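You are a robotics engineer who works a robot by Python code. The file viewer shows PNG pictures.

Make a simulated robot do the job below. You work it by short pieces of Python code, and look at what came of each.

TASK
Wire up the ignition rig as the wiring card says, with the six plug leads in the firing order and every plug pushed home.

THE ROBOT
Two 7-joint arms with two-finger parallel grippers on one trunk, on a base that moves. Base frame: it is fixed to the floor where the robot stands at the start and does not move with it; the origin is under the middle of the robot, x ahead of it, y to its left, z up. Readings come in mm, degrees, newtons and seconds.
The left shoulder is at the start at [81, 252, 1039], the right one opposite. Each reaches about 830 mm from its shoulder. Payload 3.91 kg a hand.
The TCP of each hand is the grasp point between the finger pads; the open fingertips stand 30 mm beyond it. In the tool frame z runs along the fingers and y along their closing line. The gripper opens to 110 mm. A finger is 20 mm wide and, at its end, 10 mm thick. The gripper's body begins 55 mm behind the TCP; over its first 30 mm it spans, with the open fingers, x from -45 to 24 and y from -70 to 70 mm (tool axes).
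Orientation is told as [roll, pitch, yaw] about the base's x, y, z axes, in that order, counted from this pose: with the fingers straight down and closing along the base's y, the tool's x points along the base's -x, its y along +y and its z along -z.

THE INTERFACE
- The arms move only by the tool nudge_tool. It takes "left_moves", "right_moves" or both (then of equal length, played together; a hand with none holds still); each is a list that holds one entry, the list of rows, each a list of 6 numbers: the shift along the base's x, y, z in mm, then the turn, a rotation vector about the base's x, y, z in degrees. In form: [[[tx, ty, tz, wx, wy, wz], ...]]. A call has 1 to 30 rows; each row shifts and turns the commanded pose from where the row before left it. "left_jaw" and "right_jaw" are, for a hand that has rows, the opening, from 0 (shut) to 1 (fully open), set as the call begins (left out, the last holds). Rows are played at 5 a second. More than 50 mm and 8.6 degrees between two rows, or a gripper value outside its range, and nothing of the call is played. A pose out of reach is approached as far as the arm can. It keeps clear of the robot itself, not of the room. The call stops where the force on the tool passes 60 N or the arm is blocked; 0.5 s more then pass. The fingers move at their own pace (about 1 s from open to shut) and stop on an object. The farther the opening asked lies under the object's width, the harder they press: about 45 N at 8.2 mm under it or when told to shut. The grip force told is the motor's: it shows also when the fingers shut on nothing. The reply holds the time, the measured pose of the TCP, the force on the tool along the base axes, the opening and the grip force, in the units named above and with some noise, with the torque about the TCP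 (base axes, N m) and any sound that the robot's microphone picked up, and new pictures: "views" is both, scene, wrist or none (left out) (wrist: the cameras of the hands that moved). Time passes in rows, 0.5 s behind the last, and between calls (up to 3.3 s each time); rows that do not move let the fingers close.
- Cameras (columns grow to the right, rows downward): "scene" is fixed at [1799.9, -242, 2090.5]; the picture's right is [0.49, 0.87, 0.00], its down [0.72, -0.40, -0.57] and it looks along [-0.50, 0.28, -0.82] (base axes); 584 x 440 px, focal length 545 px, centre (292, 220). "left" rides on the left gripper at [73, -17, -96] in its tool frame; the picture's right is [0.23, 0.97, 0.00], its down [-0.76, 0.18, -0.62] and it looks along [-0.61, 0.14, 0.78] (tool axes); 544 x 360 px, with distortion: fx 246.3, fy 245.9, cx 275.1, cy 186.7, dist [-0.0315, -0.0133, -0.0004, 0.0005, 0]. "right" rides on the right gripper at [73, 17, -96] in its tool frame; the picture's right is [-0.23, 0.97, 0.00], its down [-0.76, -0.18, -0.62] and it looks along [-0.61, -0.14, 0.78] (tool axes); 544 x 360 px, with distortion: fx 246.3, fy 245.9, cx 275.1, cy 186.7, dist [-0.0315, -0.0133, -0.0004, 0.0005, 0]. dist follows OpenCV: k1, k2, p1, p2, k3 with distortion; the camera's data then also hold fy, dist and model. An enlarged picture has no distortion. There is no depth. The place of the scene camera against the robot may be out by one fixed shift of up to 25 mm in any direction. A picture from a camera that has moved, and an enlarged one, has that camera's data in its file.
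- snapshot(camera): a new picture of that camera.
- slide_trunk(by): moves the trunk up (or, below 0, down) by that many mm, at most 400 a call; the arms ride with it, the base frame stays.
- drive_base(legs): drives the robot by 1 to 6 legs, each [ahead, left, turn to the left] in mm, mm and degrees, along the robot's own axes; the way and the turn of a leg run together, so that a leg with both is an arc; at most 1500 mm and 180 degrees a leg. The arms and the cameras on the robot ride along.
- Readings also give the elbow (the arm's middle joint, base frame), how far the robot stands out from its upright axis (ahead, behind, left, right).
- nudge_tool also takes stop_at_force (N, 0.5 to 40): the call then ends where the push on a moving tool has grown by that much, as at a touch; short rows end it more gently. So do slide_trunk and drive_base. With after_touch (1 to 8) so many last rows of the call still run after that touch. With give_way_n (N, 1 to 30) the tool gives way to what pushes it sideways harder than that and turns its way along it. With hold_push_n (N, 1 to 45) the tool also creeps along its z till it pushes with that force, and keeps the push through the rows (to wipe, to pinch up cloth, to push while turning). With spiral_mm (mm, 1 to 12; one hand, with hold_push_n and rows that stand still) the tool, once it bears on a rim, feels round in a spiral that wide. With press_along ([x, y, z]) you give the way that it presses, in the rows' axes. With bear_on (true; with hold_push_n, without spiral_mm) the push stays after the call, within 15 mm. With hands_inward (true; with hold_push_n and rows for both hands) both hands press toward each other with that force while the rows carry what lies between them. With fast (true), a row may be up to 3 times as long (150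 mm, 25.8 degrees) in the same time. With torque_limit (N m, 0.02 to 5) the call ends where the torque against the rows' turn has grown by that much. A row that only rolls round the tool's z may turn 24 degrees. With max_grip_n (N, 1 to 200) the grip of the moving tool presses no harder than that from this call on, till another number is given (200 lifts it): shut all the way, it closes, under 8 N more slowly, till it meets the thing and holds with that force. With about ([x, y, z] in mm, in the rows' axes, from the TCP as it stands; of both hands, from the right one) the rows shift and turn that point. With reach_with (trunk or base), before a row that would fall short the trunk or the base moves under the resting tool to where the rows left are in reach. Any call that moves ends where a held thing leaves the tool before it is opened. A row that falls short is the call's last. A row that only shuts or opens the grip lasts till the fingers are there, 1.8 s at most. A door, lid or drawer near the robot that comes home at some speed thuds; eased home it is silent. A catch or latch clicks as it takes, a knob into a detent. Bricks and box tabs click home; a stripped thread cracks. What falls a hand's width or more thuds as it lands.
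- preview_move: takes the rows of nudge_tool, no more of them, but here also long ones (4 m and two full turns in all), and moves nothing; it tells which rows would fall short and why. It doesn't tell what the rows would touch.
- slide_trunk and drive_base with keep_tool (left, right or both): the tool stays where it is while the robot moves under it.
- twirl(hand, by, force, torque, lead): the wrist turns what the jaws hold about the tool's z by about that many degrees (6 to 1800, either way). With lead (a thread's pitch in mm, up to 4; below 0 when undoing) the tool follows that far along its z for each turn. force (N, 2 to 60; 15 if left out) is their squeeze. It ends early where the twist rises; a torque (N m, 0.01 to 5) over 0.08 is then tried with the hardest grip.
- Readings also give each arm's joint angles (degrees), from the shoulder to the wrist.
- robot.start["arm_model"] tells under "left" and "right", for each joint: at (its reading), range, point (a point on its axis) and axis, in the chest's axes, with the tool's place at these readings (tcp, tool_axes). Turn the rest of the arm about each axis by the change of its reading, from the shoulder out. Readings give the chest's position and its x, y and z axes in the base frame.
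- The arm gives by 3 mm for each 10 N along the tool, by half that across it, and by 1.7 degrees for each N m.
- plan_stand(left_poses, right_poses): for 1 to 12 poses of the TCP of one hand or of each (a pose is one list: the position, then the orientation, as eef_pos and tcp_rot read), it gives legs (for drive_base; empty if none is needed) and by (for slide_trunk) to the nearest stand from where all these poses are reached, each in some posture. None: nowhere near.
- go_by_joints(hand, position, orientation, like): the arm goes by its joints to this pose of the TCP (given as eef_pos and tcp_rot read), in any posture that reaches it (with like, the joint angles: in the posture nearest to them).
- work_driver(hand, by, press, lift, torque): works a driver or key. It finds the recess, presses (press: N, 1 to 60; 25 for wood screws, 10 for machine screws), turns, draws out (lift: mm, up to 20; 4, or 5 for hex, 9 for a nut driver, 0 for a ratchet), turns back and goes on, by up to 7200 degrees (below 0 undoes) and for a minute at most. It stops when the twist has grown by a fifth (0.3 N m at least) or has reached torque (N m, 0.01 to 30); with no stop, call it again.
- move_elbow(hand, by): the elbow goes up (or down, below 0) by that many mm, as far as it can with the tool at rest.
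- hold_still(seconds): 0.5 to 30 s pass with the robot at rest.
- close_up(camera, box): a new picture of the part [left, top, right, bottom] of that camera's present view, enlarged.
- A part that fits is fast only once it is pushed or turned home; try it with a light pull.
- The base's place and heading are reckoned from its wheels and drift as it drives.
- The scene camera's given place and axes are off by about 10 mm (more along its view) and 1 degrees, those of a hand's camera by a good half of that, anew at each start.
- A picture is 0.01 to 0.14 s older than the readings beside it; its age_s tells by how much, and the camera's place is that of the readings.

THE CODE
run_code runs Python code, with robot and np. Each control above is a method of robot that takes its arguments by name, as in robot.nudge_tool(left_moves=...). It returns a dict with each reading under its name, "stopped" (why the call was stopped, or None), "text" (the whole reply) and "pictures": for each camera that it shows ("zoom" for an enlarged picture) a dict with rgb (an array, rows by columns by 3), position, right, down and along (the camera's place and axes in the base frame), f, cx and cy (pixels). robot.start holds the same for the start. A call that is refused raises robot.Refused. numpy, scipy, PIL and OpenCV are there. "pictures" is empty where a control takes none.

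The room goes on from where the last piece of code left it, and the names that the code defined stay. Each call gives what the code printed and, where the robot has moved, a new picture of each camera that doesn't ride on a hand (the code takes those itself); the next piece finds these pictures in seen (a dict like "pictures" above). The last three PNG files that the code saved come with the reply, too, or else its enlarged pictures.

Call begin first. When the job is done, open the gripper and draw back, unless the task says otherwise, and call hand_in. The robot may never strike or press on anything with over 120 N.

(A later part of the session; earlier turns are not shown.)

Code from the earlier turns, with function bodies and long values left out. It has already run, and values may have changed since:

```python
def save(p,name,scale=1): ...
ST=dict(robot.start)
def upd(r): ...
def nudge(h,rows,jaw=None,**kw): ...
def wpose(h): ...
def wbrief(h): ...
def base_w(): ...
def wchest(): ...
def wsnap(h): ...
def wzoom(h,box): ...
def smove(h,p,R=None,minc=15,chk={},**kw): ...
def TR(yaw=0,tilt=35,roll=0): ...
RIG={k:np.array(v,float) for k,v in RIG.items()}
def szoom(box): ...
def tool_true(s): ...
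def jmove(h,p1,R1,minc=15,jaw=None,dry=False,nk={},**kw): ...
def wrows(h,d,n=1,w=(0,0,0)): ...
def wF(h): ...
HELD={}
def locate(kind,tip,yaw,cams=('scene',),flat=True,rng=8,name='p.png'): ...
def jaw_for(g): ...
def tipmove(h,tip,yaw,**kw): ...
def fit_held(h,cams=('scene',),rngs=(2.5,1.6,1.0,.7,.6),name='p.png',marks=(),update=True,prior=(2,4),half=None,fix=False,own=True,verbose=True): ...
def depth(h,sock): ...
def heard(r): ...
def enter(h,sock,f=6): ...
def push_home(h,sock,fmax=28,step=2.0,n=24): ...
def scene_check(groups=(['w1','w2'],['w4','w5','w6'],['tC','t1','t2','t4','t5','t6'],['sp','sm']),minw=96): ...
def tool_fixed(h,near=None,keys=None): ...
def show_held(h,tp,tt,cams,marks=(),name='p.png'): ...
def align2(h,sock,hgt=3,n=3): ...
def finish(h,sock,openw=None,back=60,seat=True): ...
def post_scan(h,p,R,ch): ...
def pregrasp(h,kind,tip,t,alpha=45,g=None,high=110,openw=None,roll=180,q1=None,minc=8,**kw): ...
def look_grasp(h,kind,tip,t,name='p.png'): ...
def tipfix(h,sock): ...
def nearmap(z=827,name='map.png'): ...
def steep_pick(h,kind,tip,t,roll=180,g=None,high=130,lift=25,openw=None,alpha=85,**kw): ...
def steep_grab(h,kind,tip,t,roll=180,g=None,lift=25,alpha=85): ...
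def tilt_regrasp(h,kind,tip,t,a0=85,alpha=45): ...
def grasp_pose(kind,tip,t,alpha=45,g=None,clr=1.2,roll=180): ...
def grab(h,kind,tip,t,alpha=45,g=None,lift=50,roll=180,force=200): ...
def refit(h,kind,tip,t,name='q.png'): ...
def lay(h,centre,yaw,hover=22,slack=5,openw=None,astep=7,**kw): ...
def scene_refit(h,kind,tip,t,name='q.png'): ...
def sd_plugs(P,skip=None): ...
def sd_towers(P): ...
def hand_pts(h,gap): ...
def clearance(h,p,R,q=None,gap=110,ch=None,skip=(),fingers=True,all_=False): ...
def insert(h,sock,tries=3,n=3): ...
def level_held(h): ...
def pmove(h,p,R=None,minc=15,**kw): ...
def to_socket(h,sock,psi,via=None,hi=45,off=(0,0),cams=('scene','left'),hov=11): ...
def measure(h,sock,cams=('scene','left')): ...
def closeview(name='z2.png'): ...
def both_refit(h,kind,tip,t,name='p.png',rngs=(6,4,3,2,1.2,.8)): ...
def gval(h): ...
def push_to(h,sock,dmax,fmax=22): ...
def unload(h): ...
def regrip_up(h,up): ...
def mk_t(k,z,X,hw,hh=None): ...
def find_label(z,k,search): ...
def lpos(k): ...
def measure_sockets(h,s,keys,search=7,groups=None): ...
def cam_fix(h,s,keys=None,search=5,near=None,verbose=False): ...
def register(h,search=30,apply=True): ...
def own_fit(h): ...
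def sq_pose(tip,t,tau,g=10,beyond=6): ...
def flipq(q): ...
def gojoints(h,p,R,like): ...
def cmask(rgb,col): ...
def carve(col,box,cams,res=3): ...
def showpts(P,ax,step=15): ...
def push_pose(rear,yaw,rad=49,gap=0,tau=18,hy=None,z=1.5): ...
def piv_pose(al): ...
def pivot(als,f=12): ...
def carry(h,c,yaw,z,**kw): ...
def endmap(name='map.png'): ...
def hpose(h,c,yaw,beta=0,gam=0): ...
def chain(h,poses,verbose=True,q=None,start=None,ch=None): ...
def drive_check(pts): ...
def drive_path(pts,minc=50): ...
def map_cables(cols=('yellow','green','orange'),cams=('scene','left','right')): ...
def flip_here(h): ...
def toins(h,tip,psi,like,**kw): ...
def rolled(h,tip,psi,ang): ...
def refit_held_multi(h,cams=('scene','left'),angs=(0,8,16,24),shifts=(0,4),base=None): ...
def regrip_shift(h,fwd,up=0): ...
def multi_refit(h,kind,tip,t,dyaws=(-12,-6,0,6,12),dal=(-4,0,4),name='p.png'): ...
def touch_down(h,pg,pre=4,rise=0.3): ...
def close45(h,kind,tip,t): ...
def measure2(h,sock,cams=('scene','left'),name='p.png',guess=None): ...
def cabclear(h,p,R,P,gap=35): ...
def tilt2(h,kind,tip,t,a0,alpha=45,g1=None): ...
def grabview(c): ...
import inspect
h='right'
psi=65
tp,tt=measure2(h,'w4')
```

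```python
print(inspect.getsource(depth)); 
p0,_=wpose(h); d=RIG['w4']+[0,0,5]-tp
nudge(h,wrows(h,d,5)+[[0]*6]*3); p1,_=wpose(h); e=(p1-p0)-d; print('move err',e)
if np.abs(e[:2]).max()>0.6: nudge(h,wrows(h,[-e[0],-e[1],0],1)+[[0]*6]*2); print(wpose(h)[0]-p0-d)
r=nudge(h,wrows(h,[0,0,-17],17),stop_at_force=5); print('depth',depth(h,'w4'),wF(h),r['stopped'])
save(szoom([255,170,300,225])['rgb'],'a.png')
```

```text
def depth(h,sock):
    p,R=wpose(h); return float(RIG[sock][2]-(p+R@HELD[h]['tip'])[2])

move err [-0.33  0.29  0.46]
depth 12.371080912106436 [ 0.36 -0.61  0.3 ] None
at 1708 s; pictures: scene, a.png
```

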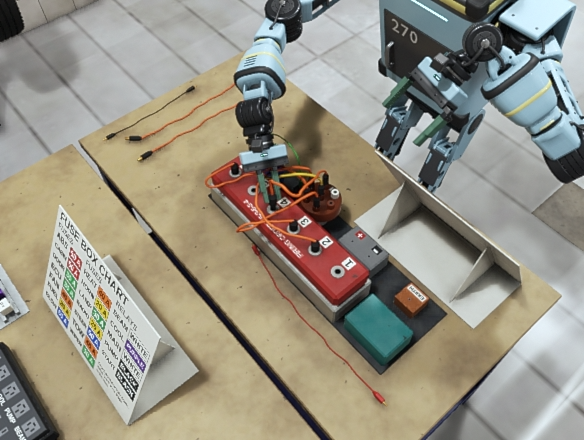

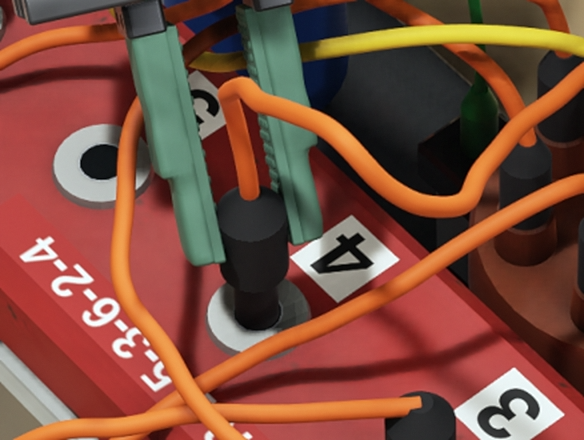

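```python
r=enter(h,'w4',f=6); sn=push_home(h,'w4',fmax=30); print('snap',sn)
save(szoom([255,170,300,225])['rgb'],'a.png'); save(wzoom('left',[290,30,390,110])['rgb'],'l.png')
```

```text
enter: depth 15.0 F [ 0.34  0.94 -2.  ] True []
  d 18.1 F [ 0.6  -0.88  4.1 ] []
  d 20.9 F [-0.34 -0.94  3.9 ] []
  d 23.1 F [-0.47 -1.43  8.7 ] []
  d 23.5 F [-0.35 -1.77 10.2 ] []
  d 22.8 F [-0.3  -1.58 12.5 ] []
  d 23.0 F [-1.19 -1.45 14.6 ] []
  d 23.3 F [-2.38 -1.66 15.6 ] []
  d 28.6 F [-1.34 -1.21 11.9 ] []
  d 29.7 F [-1.46 -1.28 13.5 ] []
  d 32.1 F [-1.61 -1.45 12.4 ] []
  d 34.8 F [-1.15 -2.08 12.7 ] []
  d 36.2 F [-0.96 -2.13 12.2 ] ['heard: snap']
snap True
at 1721 s; pictures: scene, a.png, l.png
```

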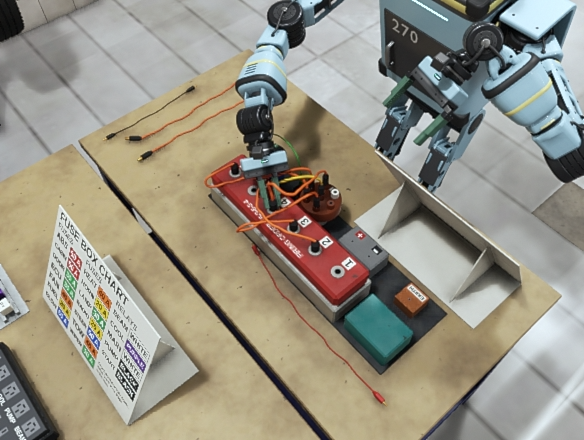

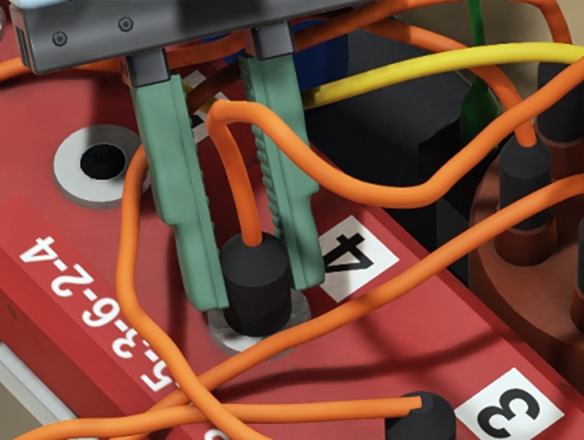

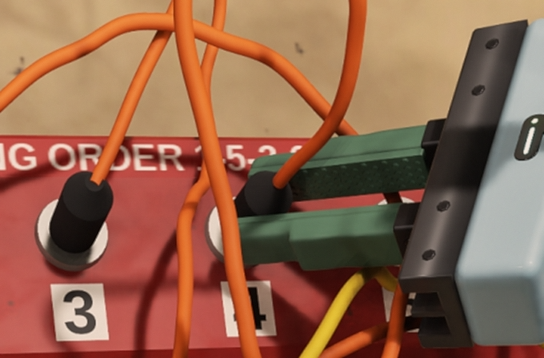

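```python
print(finish(h,'w4')); p,R=wpose(h)
smove(h,p+[-20,-40,120],step=12,stop_at_force=5,minc=5)
closeview(); save(wsnap('right')['rgb'],'r.png'); save(wzoom('left',[230,0,450,190])['rgb'],'l.png')
```

```text
seat d 37.2 F [-2.41 -2.58 14.6 ] []
pull: depth 37.2 F [ 0.69  2.71 -3.3 ]
right W [ 399.76  644.41 1015.  ] z [0.3, 0.65, -0.7] x [0.29, 0.64, 0.71] F [-0.1   4.05 -0.4 ] gap 29.2 g 0.0 q [96, 13, -96, 58, -69, 39, -33] elb [ 108.  325. 1197.] stop stopped in row 6 (right hand): the force on the tool changed by as much as was asked; the commanded pose now lies on the row's line, as far along as the tool got
[]
True
right W [ 394.65  640.14 1033.5 ] z [0.29, 0.65, -0.7] x [0.29, 0.64, 0.71] F [-0.03  3.52 -0.7 ] gap 29.2 g 0.0 q [98, 15, -96, 62, -69, 40, -31] elb [ 109.  315. 1212.] stop stopped in row 3 (right hand): the force on the tool changed by as much as was asked; the commanded pose now lies on the row's line, as far along as the tool got
Traceback (most recent call last):
  File "code253", line 2, in <module>
    smove(h,p+[-20,-40,120],step=12,stop_at_force=5,minc=5)
    ~~~~~^^^^^^^^^^^^^^^^^^^^^^^^^^^^^^^^^^^^^^^^^^^^^^^^^^
  File "code24", line 65, in smove
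    if r['stopped']: raise RuntimeError(r['stopped'])
                     ^^^^^^^^^^^^^^^^^^^^^^^^^^^^^^^^
RuntimeError: stopped in row 3 (right hand): the force on the tool changed by as much as was asked; the commanded pose now lies on the row's line, as far along as the tool got
at 1733 s; pictures: scene
```

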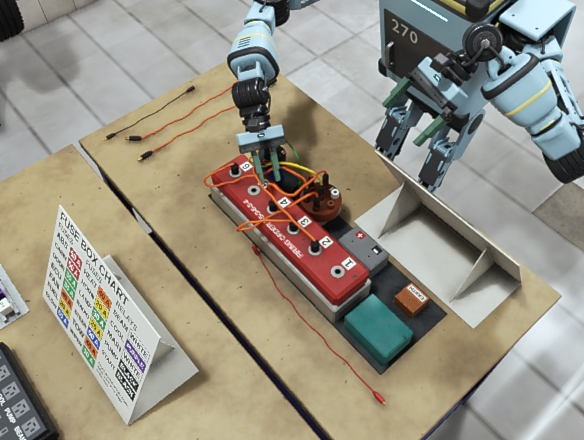

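```python
save(szoom([240,130,320,230])['rgb'],'a.png'); save(wsnap('right')['rgb'],'r.png'); save(wzoom('left',[300,10,440,130])['rgb'],'l.png')
```

```text
at 1733 s; pictures: a.png, r.png, l.png
```

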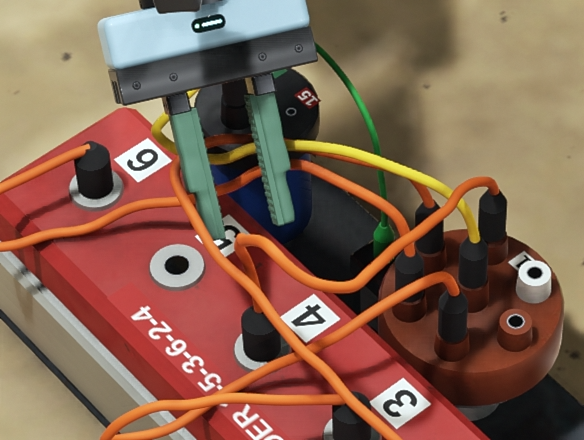

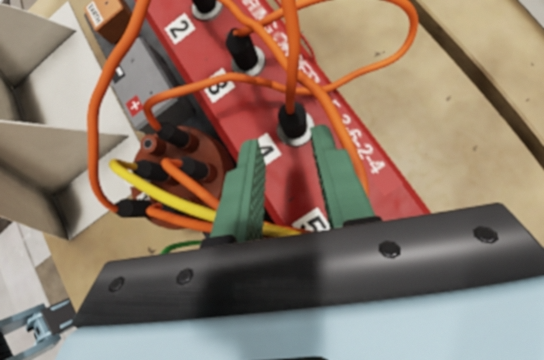

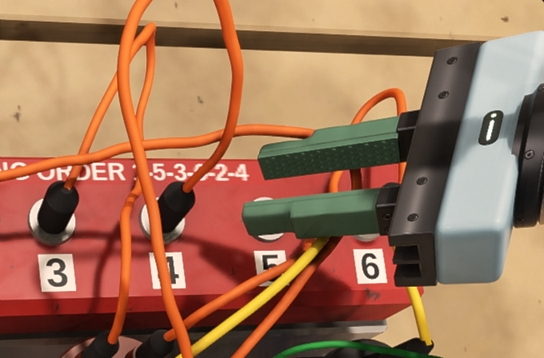

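```python
p,R=wpose(h)
r=nudge(h,wrows(h,np.array([5,25,35.]),8)+[[0]*6]*2,stop_at_force=6); wbrief(h)
r=nudge(h,wrows(h,np.array([0,5,40.]),6)+[[0]*6]*2,stop_at_force=4); wbrief(h)
save(szoom([230,110,330,230])['rgb'],'a.png'); save(wsnap('right')['rgb'],'r.png'); save(wzoom('left',[290,0,440,130])['rgb'],'l.png')
```

```text
right W [ 397.53  666.03 1069.  ] z [0.29, 0.65, -0.7] x [0.29, 0.64, 0.71] F [ 0.07  0.29 -0.6 ] gap 29.0 g 0.2 q [101, 11, -95, 59, -68, 43, -28] elb [ 114.  338. 1227.] stop None
right W [ 399.85  669.06 1110.4 ] z [0.29, 0.65, -0.7] x [0.29, 0.64, 0.71] F [-0.02 -0.1   0.3 ] gap 29.2 g 0.0 q [104, 11, -94, 58, -68, 46, -26] elb [ 114.  343. 1252.] stop None
at 1738 s; pictures: scene, a.png, r.png, l.png
```

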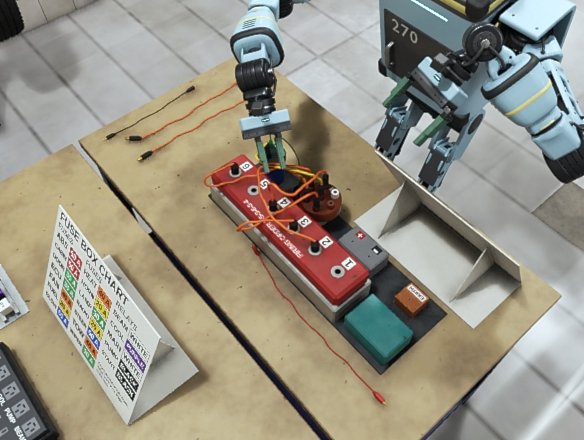

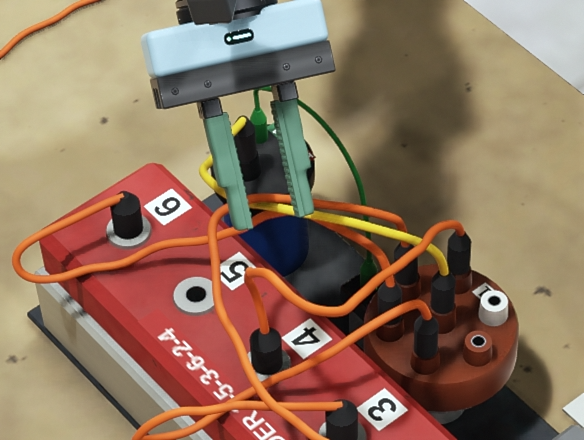

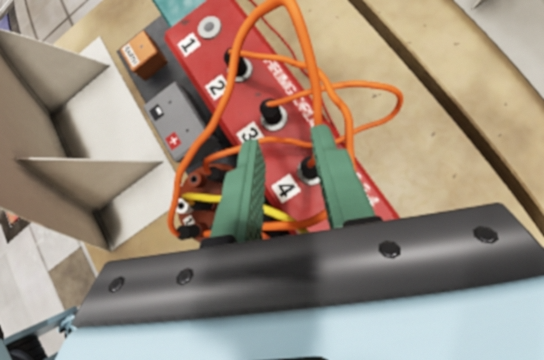

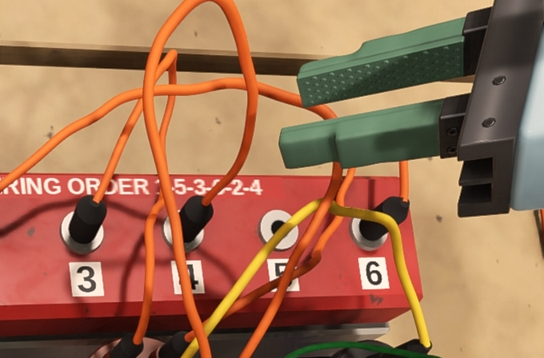

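```python
p,R=wpose(h); smove(h,p+[-20,-40,90],step=12,stop_at_force=4,minc=5); smove(h,[300,500,1200],TR(30,45,0),step=25)
import linecache
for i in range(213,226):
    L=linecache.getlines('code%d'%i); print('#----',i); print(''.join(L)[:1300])
```

```text
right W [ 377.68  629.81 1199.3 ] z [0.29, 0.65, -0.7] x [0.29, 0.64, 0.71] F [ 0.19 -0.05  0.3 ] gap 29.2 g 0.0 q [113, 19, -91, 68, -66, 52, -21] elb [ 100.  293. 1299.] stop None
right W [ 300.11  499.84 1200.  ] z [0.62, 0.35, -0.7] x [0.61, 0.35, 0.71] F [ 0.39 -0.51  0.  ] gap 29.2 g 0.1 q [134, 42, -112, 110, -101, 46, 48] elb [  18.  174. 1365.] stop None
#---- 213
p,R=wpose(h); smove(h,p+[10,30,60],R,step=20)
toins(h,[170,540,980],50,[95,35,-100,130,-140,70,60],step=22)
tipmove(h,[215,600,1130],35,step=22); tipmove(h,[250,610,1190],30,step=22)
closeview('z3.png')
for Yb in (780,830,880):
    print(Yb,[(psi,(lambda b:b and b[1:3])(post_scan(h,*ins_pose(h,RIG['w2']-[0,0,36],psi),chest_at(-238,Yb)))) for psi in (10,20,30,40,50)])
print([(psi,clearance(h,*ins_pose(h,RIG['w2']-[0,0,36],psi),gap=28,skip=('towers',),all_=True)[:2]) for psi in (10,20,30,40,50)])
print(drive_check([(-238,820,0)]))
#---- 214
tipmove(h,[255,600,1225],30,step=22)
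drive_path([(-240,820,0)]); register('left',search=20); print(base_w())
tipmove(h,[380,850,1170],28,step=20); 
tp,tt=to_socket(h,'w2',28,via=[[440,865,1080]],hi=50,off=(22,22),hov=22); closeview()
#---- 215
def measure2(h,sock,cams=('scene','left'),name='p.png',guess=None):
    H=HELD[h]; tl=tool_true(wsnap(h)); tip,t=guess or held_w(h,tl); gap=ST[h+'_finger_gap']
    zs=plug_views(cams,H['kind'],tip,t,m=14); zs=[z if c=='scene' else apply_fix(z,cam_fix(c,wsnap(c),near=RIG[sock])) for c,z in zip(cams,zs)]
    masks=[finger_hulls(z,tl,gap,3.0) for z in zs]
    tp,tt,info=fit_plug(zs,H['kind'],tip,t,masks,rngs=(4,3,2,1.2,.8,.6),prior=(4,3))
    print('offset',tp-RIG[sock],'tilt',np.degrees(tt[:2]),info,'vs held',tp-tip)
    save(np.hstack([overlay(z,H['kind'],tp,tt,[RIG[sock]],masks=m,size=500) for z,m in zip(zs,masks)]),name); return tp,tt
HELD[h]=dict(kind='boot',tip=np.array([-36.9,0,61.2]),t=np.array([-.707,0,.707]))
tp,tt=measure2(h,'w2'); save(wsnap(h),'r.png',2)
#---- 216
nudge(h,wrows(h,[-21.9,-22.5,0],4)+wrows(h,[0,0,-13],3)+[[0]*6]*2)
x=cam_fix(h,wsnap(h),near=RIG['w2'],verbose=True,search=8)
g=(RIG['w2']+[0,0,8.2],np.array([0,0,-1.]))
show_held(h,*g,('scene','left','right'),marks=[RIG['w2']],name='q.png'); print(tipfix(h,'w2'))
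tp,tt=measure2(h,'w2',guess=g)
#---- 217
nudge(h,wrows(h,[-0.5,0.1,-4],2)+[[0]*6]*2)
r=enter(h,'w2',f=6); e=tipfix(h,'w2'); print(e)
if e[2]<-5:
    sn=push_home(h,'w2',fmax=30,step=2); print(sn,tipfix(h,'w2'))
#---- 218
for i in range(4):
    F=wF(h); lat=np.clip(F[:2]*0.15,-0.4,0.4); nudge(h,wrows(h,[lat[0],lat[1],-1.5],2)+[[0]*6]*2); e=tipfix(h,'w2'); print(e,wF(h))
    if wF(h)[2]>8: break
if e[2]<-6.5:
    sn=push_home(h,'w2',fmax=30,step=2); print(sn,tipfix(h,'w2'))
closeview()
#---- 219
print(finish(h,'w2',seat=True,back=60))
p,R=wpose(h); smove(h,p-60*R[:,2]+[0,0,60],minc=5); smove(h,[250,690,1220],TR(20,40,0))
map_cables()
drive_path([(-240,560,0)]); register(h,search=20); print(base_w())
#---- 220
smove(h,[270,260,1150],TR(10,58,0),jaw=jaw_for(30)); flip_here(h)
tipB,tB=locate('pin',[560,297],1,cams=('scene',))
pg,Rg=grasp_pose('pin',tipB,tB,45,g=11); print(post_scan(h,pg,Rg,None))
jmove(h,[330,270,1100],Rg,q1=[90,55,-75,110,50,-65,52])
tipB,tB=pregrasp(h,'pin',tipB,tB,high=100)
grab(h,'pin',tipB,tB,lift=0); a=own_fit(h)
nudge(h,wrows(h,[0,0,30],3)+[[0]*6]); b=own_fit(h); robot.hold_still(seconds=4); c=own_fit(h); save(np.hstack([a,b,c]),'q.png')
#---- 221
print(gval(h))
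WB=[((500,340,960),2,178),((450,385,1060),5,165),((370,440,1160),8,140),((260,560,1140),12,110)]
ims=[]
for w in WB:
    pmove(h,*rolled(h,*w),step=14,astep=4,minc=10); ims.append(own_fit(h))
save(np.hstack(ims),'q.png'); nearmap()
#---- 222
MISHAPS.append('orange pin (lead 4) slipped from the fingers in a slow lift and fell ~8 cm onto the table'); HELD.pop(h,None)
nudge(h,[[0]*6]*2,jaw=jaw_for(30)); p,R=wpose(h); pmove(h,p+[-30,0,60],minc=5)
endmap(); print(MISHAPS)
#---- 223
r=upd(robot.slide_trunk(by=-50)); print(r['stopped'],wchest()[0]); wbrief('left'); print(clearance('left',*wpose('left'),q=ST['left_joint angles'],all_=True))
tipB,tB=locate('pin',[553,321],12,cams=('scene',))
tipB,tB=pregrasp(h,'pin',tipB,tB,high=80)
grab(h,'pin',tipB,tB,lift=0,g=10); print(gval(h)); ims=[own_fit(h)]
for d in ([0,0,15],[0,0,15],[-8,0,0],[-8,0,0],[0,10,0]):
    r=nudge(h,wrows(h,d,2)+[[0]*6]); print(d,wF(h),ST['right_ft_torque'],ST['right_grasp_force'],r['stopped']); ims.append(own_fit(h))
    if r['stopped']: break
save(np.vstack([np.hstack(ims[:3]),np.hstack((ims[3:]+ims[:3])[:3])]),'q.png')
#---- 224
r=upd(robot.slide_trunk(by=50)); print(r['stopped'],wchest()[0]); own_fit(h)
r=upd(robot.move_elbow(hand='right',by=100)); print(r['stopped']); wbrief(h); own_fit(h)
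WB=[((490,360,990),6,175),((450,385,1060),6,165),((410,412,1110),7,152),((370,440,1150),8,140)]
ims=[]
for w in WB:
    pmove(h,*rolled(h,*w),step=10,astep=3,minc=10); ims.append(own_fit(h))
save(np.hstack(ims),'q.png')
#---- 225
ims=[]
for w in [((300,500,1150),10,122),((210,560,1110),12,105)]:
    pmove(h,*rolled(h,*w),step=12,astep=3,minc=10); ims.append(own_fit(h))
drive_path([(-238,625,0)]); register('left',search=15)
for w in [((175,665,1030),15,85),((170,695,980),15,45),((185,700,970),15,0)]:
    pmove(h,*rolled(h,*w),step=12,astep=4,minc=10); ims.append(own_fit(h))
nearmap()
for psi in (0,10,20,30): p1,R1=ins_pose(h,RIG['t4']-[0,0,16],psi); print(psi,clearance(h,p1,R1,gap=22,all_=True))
at 1745 s; pictures: scene
```

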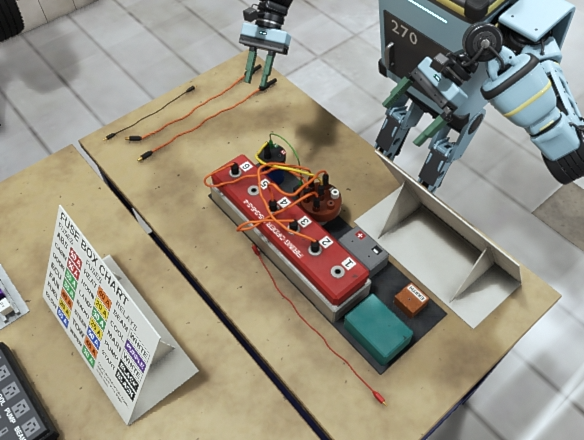

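```python
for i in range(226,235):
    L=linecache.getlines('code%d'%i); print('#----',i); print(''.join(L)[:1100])
smove(h,[270,600,1220],TR(20,50,0),step=25)
map_cables(); save(wsnap('right')['rgb'],'r.png'); closeview()
```

```text
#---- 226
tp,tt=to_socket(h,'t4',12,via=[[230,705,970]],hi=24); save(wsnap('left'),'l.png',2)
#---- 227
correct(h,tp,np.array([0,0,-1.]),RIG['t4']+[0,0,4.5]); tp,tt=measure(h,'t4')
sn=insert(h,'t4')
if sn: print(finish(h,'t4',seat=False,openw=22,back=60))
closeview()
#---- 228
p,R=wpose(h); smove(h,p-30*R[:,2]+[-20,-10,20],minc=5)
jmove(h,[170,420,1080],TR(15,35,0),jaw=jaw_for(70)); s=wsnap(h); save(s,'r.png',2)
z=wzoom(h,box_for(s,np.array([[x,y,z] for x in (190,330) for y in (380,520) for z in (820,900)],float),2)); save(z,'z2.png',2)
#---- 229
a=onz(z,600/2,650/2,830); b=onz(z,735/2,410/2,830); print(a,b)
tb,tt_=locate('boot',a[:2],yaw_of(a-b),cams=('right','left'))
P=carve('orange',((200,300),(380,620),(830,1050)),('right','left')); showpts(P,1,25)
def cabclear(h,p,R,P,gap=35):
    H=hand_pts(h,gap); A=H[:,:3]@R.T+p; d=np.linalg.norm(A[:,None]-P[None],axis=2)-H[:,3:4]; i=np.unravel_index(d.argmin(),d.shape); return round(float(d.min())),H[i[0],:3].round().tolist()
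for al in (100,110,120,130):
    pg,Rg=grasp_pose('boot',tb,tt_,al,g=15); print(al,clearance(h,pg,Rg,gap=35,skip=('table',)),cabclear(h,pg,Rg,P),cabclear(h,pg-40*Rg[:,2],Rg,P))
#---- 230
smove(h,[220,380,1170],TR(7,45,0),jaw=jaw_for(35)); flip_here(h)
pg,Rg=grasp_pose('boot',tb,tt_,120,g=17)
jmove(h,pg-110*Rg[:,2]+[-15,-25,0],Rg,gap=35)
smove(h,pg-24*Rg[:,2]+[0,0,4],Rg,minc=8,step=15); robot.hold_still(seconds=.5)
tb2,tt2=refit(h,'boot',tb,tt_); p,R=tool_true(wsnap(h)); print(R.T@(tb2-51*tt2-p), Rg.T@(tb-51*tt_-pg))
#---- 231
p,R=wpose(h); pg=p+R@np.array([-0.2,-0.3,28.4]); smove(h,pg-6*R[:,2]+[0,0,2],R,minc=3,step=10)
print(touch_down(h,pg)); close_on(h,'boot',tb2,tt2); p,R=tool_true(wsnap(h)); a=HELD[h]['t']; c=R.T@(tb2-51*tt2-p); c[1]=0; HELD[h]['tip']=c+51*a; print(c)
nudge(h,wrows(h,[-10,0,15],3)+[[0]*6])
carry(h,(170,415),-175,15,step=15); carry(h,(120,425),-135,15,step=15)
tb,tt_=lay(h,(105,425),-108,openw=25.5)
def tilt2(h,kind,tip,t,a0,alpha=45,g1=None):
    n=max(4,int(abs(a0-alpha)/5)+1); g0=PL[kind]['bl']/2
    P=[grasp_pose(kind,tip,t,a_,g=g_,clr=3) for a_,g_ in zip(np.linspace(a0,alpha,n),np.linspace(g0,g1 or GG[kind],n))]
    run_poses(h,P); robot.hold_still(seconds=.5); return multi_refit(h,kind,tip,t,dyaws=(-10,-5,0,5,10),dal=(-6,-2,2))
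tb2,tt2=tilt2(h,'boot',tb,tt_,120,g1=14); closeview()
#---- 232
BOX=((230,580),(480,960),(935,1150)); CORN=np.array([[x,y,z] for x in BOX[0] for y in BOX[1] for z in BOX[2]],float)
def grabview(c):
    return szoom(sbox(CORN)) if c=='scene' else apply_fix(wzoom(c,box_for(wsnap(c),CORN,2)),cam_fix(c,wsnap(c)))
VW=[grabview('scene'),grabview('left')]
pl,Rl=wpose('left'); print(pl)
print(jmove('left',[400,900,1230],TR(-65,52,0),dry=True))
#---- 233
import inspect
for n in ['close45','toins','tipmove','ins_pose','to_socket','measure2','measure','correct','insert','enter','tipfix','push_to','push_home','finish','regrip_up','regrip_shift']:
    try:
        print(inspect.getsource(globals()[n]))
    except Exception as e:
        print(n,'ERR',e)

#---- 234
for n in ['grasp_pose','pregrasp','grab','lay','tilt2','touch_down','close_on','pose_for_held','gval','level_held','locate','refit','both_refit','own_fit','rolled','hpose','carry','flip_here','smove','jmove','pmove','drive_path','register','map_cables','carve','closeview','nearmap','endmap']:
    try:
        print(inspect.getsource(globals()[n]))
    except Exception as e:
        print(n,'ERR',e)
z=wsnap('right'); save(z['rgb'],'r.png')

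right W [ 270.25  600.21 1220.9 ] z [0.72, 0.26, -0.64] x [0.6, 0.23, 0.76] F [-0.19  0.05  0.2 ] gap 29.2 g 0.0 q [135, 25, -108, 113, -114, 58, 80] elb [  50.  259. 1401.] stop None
at 1746 s; pictures: scene, cab.png, r.png, z2.png
```

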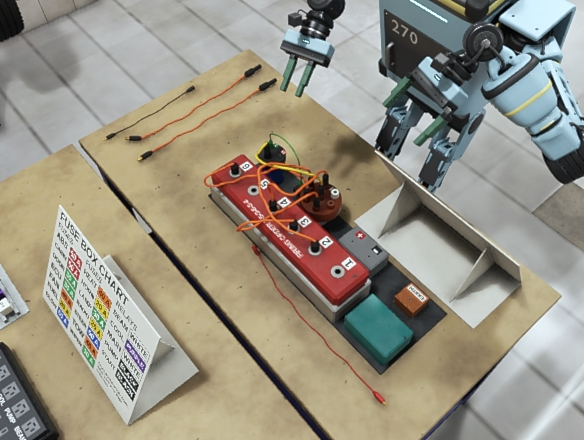

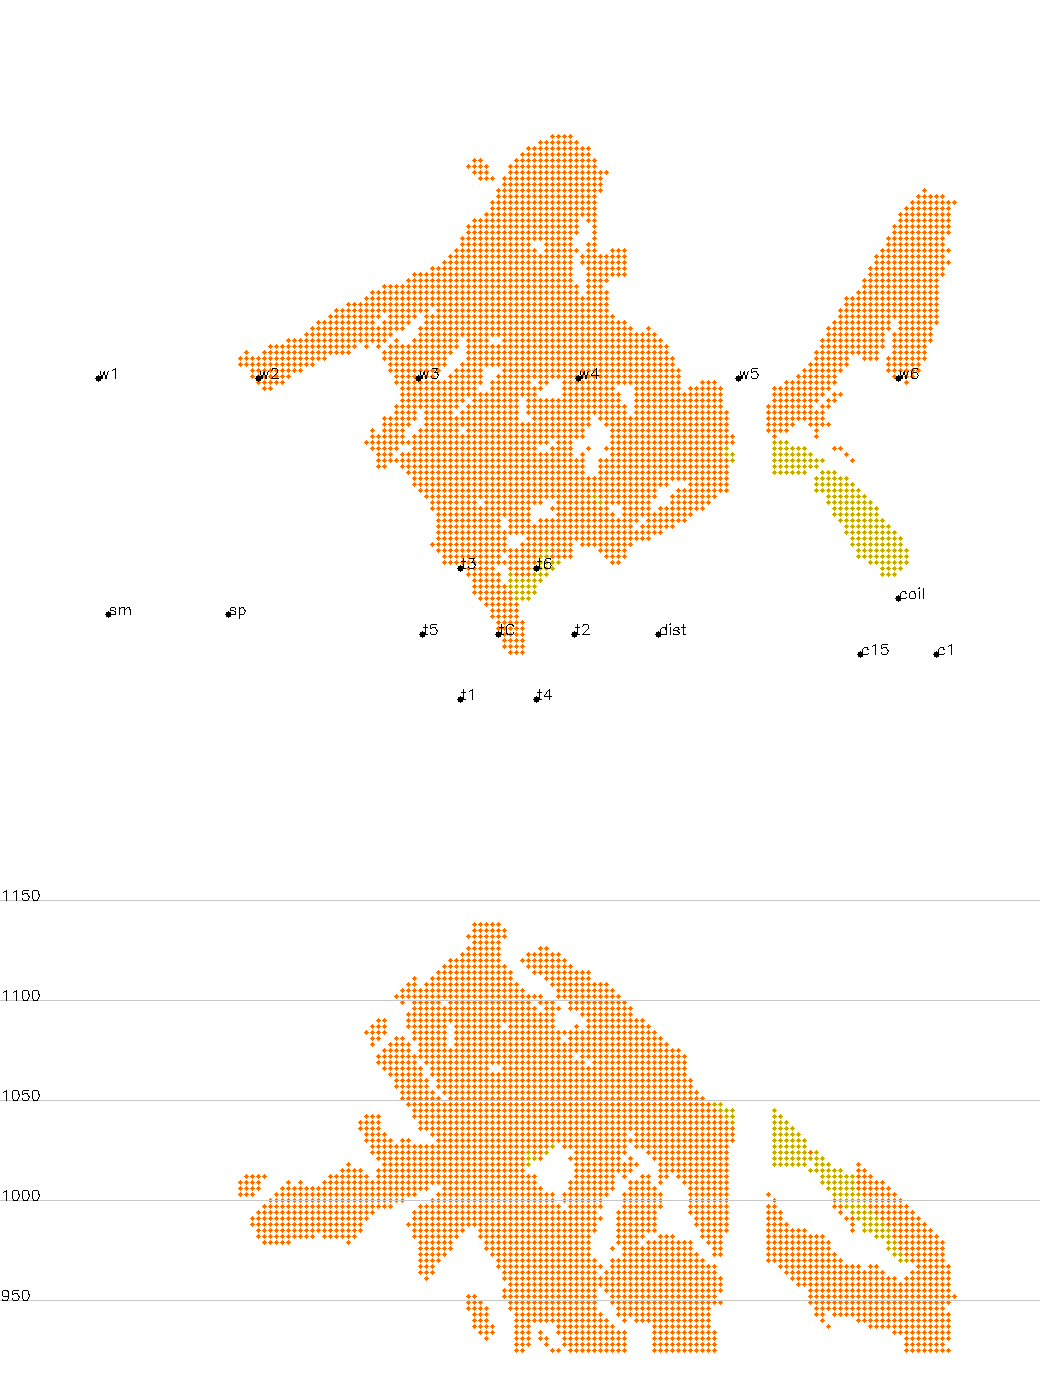

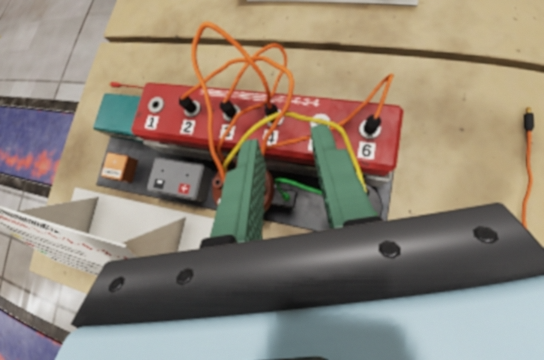

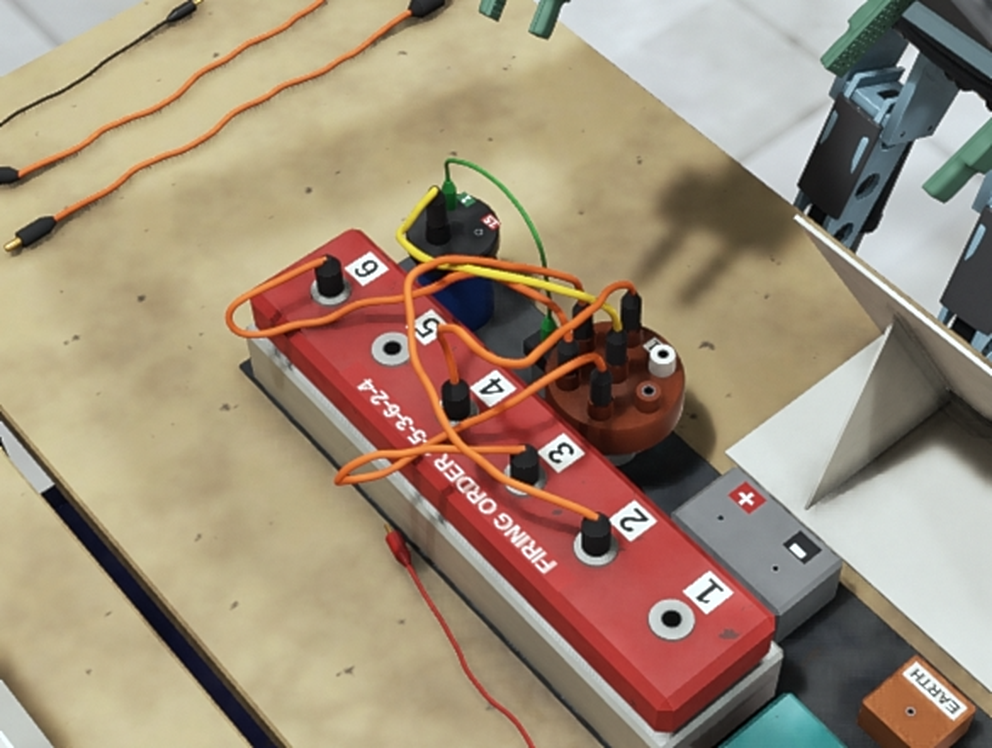

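```python
smove(h,[250,560,1220],TR(15,50,0),step=25)
drive_path([(-240,490,0)]); register(h,search=20); print(base_w())
smove(h,[270,190,1150],TR(10,58,0),jaw=jaw_for(30)); flip_here(h)
tipB,tB=locate('pin',[567,213],2,cams=('scene',))
pg,Rg=grasp_pose('pin',tipB,tB,45,g=10); print(post_scan(h,pg,Rg,None)); print(wchest()[0])
```

```text
right W [ 249.97  559.45 1220.5 ] z [0.74, 0.2, -0.64] x [0.62, 0.16, 0.76] F [-0.24 -0.14 -0.1 ] gap 29.2 g 0.0 q [136, 31, -109, 120, -116, 62, 86] elb [  36.  228. 1402.] stop None
drive clearance (136, 'left', 'card', [-240.0, 611.0, -0.0])
base [-238.39  491.15   -0.29] stop None []
reg right 7 dx,dy,dpsi,dz [-1.33 -0.46 -0.01  2.04] res 0.32
reg right 11 dx,dy,dpsi,dz [ 0.1   0.06 -0.02  1.9 ] res 0.33
[-236.95  491.17   -0.25]
right W [ 270.59  191.01 1149.2 ] z [0.83, 0.15, -0.53] x [0.52, 0.09, 0.85] F [ 1.12 -0.08  0.  ] gap 30.1 g 0.0 q [134, 70, -124, 128, -139, 47, 72] elb [ -88.  -66. 1297.] stop None
right W [ 271.07  190.89 1148.8 ] z [0.84, 0.15, -0.53] x [0.52, 0.1, 0.85] F [ 0.99 -0.56 -0.4 ] gap 30.1 g 0.0 q [130, 70, -122, 127, 40, -47, -109] elb [ -90.  -68. 1295.] stop None
pin tip [565.21 211.28 828.01] yaw 1.7 pitch 0.0 [(148, 140)]
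None
[-238.22  488.19 1246.5 ]
at 1756 s; pictures: scene, p.png
```

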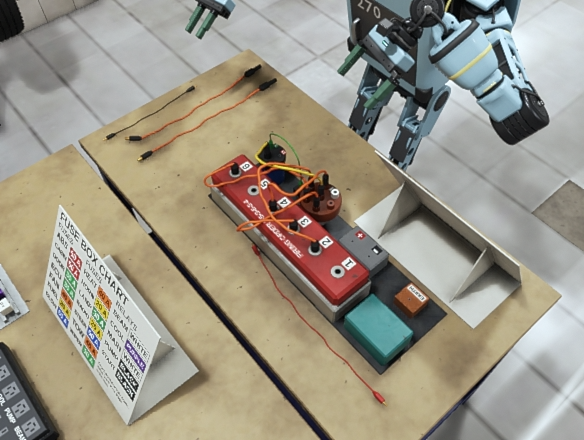

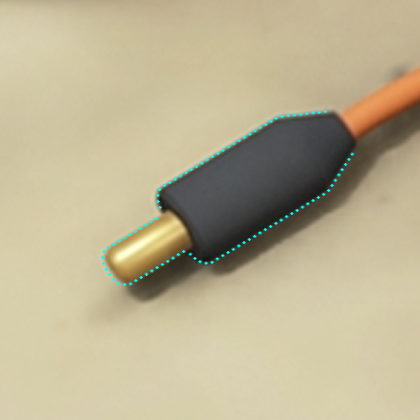

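```python
jmove(h,[330,200,1100],Rg,q1=[90,55,-75,110,50,-65,52])
r=upd(robot.slide_trunk(by=-50)); print(r['stopped'],wchest()[0]); print(clearance('left',*wpose('left'),q=ST['left_joint angles'],all_=True))
print(post_scan(h,pg,Rg,None))
tipB,tB=pregrasp(h,'pin',tipB,tB,high=80,g=10)
```

```text
right W [ 330.19  201.05 1101.1 ] z [0.7, 0.02, -0.71] x [-0.71, -0.02, -0.7] F [-0.85 -0.51  0.4 ] gap 30.1 g 0.0 q [100, 58, -88, 110, 51, -64, 60] elb [ -15.  -31. 1235.] stop None
None [-205.28  487.87 1192.3 ]
[(83.6, 'card', 'arm'), (224.6, 'plugs', [-10.0, 55.0, 30.0]), (256.2, 'towers', [-10.0, -55.0, 30.0])]
(119, 48, 126, [83, 25, -67, 50, 42, -40, 32])
grasp clearance (199.3, 'engine', [0.0, 70.0, -55.0])
right W [517.38 212.53 925.5 ] z [0.7, 0.02, -0.71] x [-0.71, -0.02, -0.7] F [-1.07 -0.14 -0.3 ] gap 30.1 g 0.1 q [82, 26, -52, 60, 37, -54, 27] elb [  92.  110. 1051.] stop None
right W [519.25 208.54 873.6 ] z [0.71, 0.02, -0.71] x [-0.71, -0.02, -0.71] F [-0.36 -0.22 -1.  ] gap 30.1 g 0.1 q [79, 24, -53, 54, 35, -47, 26] elb [  88.  121. 1032.] stop None
lateral 1.2 dz -0.2 dyaw -0.4 [(97, 93)]
at 1767 s; pictures: scene, p.png
```

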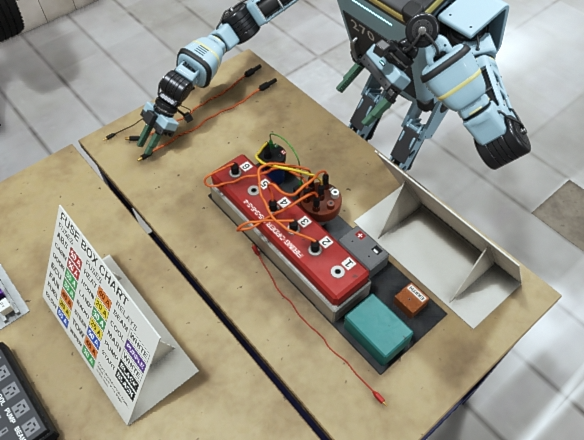

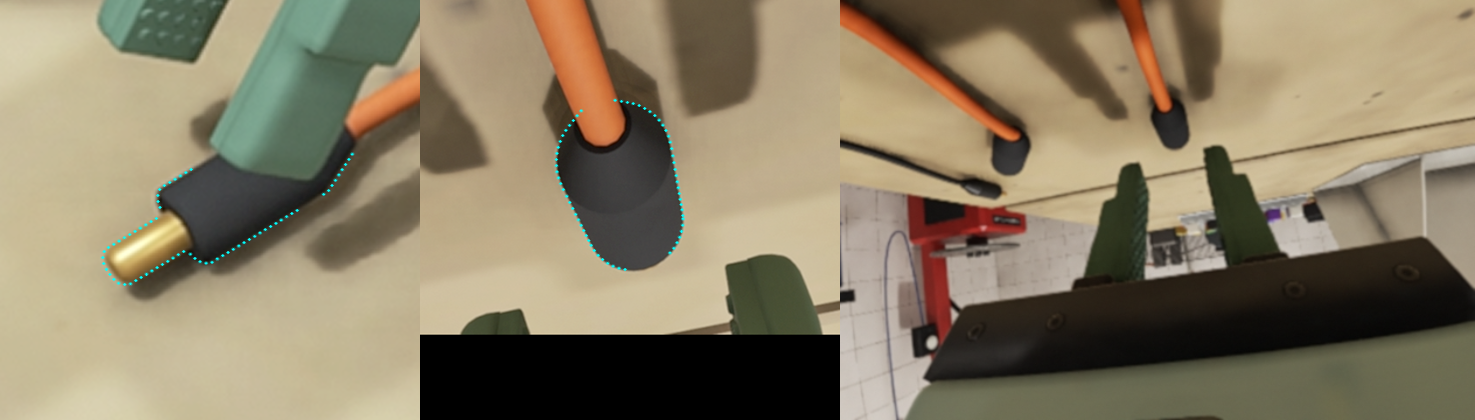

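```python
grab(h,'pin',tipB,tB,lift=0,g=10); print(gval(h)); ims=[own_fit(h)]
for d in ([0,0,15],[0,0,15],[-8,0,0]):
    r=nudge(h,wrows(h,d,2)+[[0]*6]); print(d,wF(h),r['stopped']); ims.append(own_fit(h))
    if r['stopped']: break
save(np.hstack(ims),'q.png'); save(szoom([125,125,175,175])['rgb'],'a.png')
```

```text
touch True [-2.02  0.79 -1.18] F [ 0.12 -1.16  0.9 ]
closed gap 15.4 g 45.4 [-19.56   0.    48.95] [-0.71  0.    0.71]
11.231948545299328
own: axis depth from corner 8.59 y -0.25 gap 15.4 [(47, 33)]
[0, 0, 15] [ 0.29  0.34 -0.6 ] None
own: axis depth from corner 8.59 y -0.32 gap 15.5 [(47, 32)]
[0, 0, 15] [-0.   -0.41 -1.3 ] None
own: axis depth from corner 8.6 y -0.31 gap 15.5 [(47, 32)]
[-8, 0, 0] [0.75 0.53 0.4 ] None
own: axis depth from corner 8.59 y -0.33 gap 15.5 [(47, 32)]
at 1775 s; pictures: scene, q.png, a.png
```

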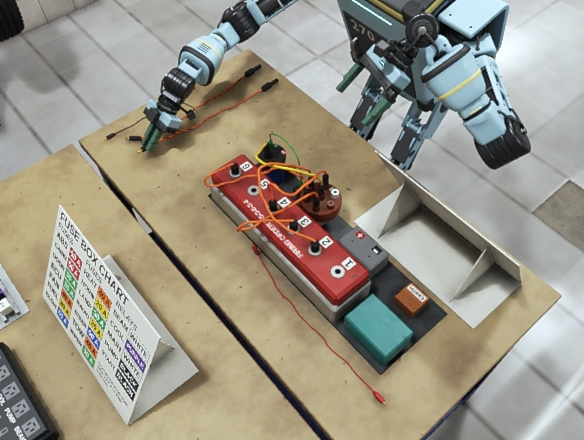

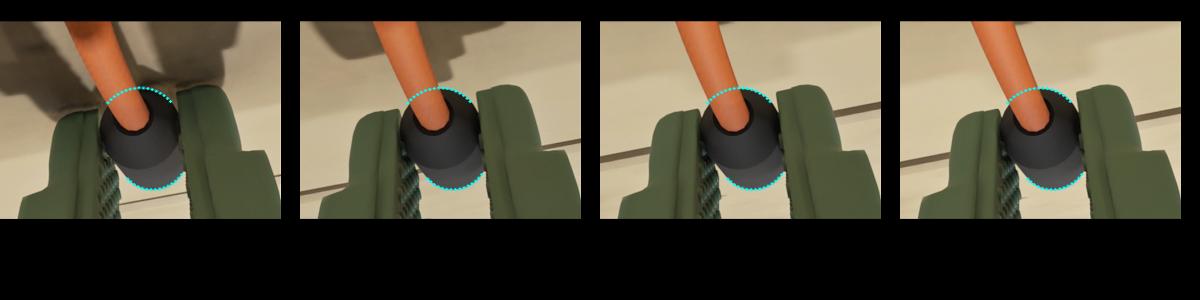

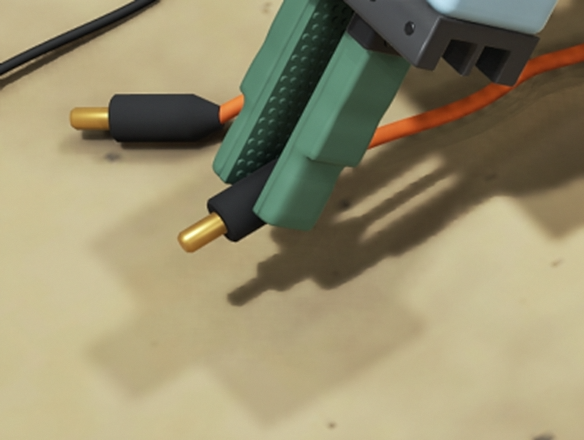

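```python
nudge(h,wrows(h,[8,0,-24],4)+[[0]*6]); r=nudge(h,wrows(h,[0,0,-12],12),stop_at_force=3); print(bool(r['stopped']),wpose(h)[0])
nudge(h,wrows(h,[0,0,0.3])); H0=dict(HELD[h]); nudge(h,[[0]*6]*2,jaw=jaw_for(21))
p0,R=wpose(h); nudge(h,wrows(h,[2.6,0,1.0],2)+[[0]*6]*2); r=nudge(h,wrows(h,[0,0,-6],6),stop_at_force=3); nudge(h,wrows(h,[0,0,0.3]))
p1,R=wpose(h); print(p1-p0); tip2,t2=both_refit(h,'pin',tipB,tB,rngs=(3,2,1.2,.8))
```

```text
True [516.11 212.02 848.  ]
[ 2.95 -1.37  0.1 ]
refit [565.9  211.52 828.09] yaw 0.2 moved [ 0.72 -0.92  0.07] [(62, 57), (95, 43)] body centre in tool [ 2.4   0.16 26.94]
at 1782 s; pictures: scene, p.png
```

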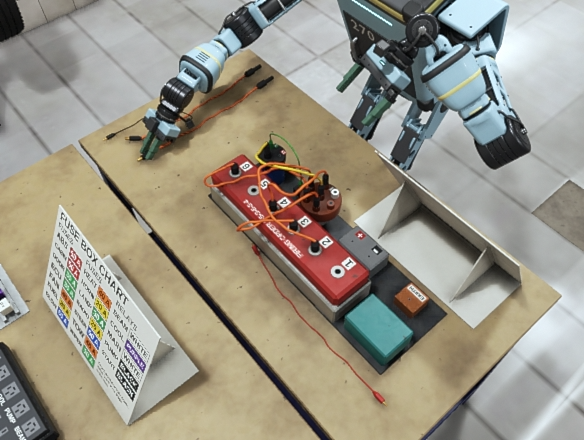

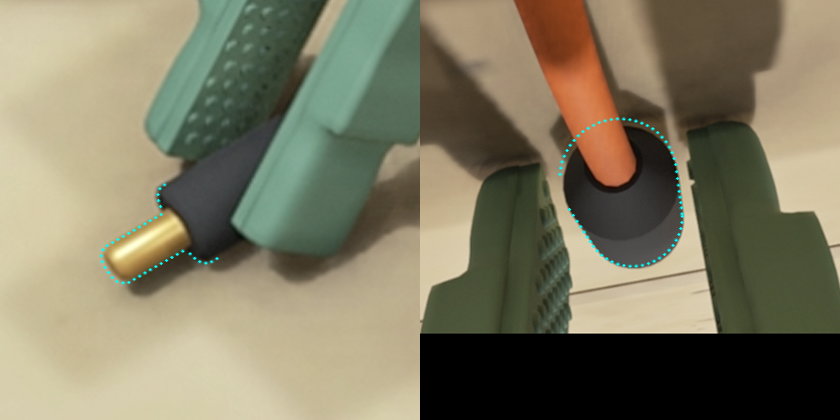

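```python
nudge(h,wrows(h,[1.3,0,1.0],2)+[[0]*6]*2); r=nudge(h,wrows(h,[0,0,-6],6),stop_at_force=3); nudge(h,wrows(h,[0,0,0.3]))
close45(h,'pin',tip2,t2); ims=[own_fit(h)]
for d in ([0,0,15],[0,0,15],[-8,0,0]):
    r=nudge(h,wrows(h,d,2)+[[0]*6]); ims.append(own_fit(h))
save(np.hstack(ims),'q.png'); tp,tt=fit_held(h,('scene',),update=False); H=dict(HELD[h]); p,R=tool_true(wsnap(h)); print('g meas',((R.T@(tp-p))-[0,0,30])@H['t']-16)
```

```text
gap 15.3 {'kind': 'pin', 'tip': array([-18.67,   0.  ,  47.59]), 't': array([-0.71,  0.  ,  0.71])} g 9.6 axis depth 7.9
own: axis depth from corner 8.06 y -0.33 gap 15.3 [(47, 32)]
own: axis depth from corner 8.1 y -0.36 gap 15.3 [(46, 31)]
own: axis depth from corner 8.11 y -0.35 gap 15.3 [(47, 32)]
own: axis depth from corner 8.11 y -0.35 gap 15.3 [(46, 31)]
held right tip [-17.96  -0.62  46.79] t [-69.51  -0.87  71.88] d [ 0.71 -0.62 -0.8 ] | tilt [57.27  1.29] [(57, 32), (45, 31)]
g meas 8.570244352493958
at 1788 s; pictures: scene, q.png, p.png
```

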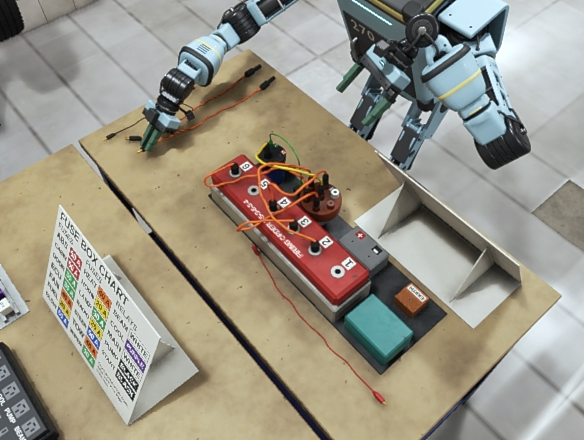

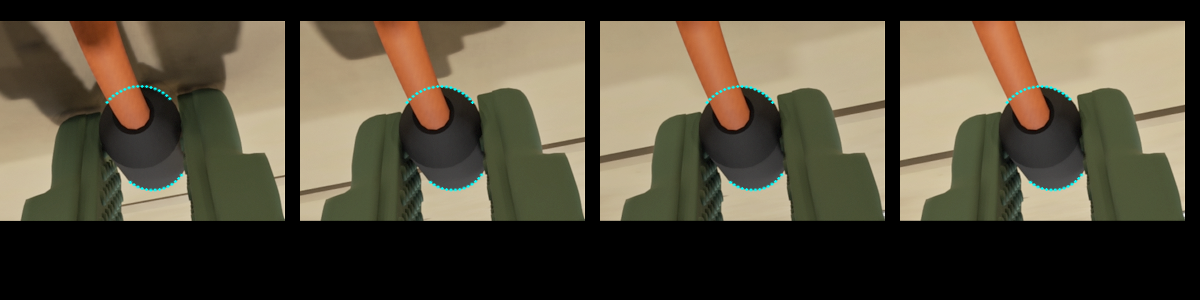

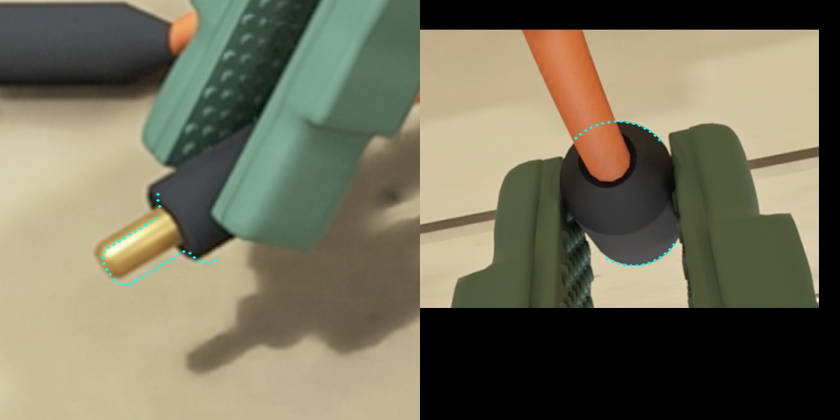

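```python
r=upd(robot.slide_trunk(by=50)); print(r['stopped'],wchest()[0]); own_fit(h)
r=upd(robot.move_elbow(hand='right',by=100)); print(r['stopped']); wbrief(h); own_fit(h)
WB=[((495,270,990),6,175),((455,300,1060),6,165),((412,330,1110),7,152),((370,360,1150),8,140)]
ims=[]
for w in WB:
    pmove(h,*rolled(h,*w),step=10,astep=3,minc=10); ims.append(own_fit(h))
save(np.hstack(ims),'q.png')
```

```text
None [-232.57  488.51 1245.3 ]
own: axis depth from corner 8.15 y -0.34 gap 15.3 [(46, 31)]
None
right W [512.5  212.01 927.2 ] z [0.71, 0.01, -0.71] x [-0.71, -0.02, -0.71] F [0.49 0.29 0.7 ] gap 15.3 g 44.8 q [92, 21, -110, 41, 73, -27, 39] elb [  97.  140. 1171.] stop None
own: axis depth from corner 8.18 y -0.33 gap 15.3 [(46, 31)]
right W [ 448.66  262.07 1011.8 ] z [0.7, 0.08, -0.71] x [-0.69, -0.16, -0.71] F [0.46 0.19 0.2 ] gap 15.3 g 44.8 q [107, 33, -115, 77, 58, -37, 57] elb [  78.   80. 1250.] stop None
own: axis depth from corner 8.46 y -0.07 gap 15.3 [(46, 22)]
right W [ 408.72  291.29 1081.1 ] z [0.7, 0.07, -0.71] x [-0.65, -0.33, -0.68] F [ 0.32  0.02 -0.6 ] gap 15.3 g 44.9 q [116, 35, -115, 90, 59, -47, 53] elb [  65.   69. 1297.] stop None
own: axis depth from corner 8.18 y -0.4 gap 15.3 [(47, 28)]
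right W [ 366.66  317.04 1132.4 ] z [0.7, 0.09, -0.71] x [-0.56, -0.54, -0.63] F [ 0.58 -0.56 -0.3 ] gap 15.2 g 44.9 q [125, 36, -116, 100, 62, -52, 44] elb [  53.   62. 1333.] stop None
own: axis depth from corner 8.25 y -0.23 gap 15.2 [(47, 36)]
right W [ 329.08  340.1  1174.  ] z [0.7, 0.1, -0.71] x [-0.44, -0.71, -0.54] F [-0.07  0.12  0.  ] gap 15.2 g 45.3 q [133, 36, -116, 108, 67, -56, 34] elb [  39.   63. 1374.] stop None
own: axis depth from corner 8.08 y -0.23 gap 15.2 [(46, 35)]
at 1802 s; pictures: scene, q.png
```

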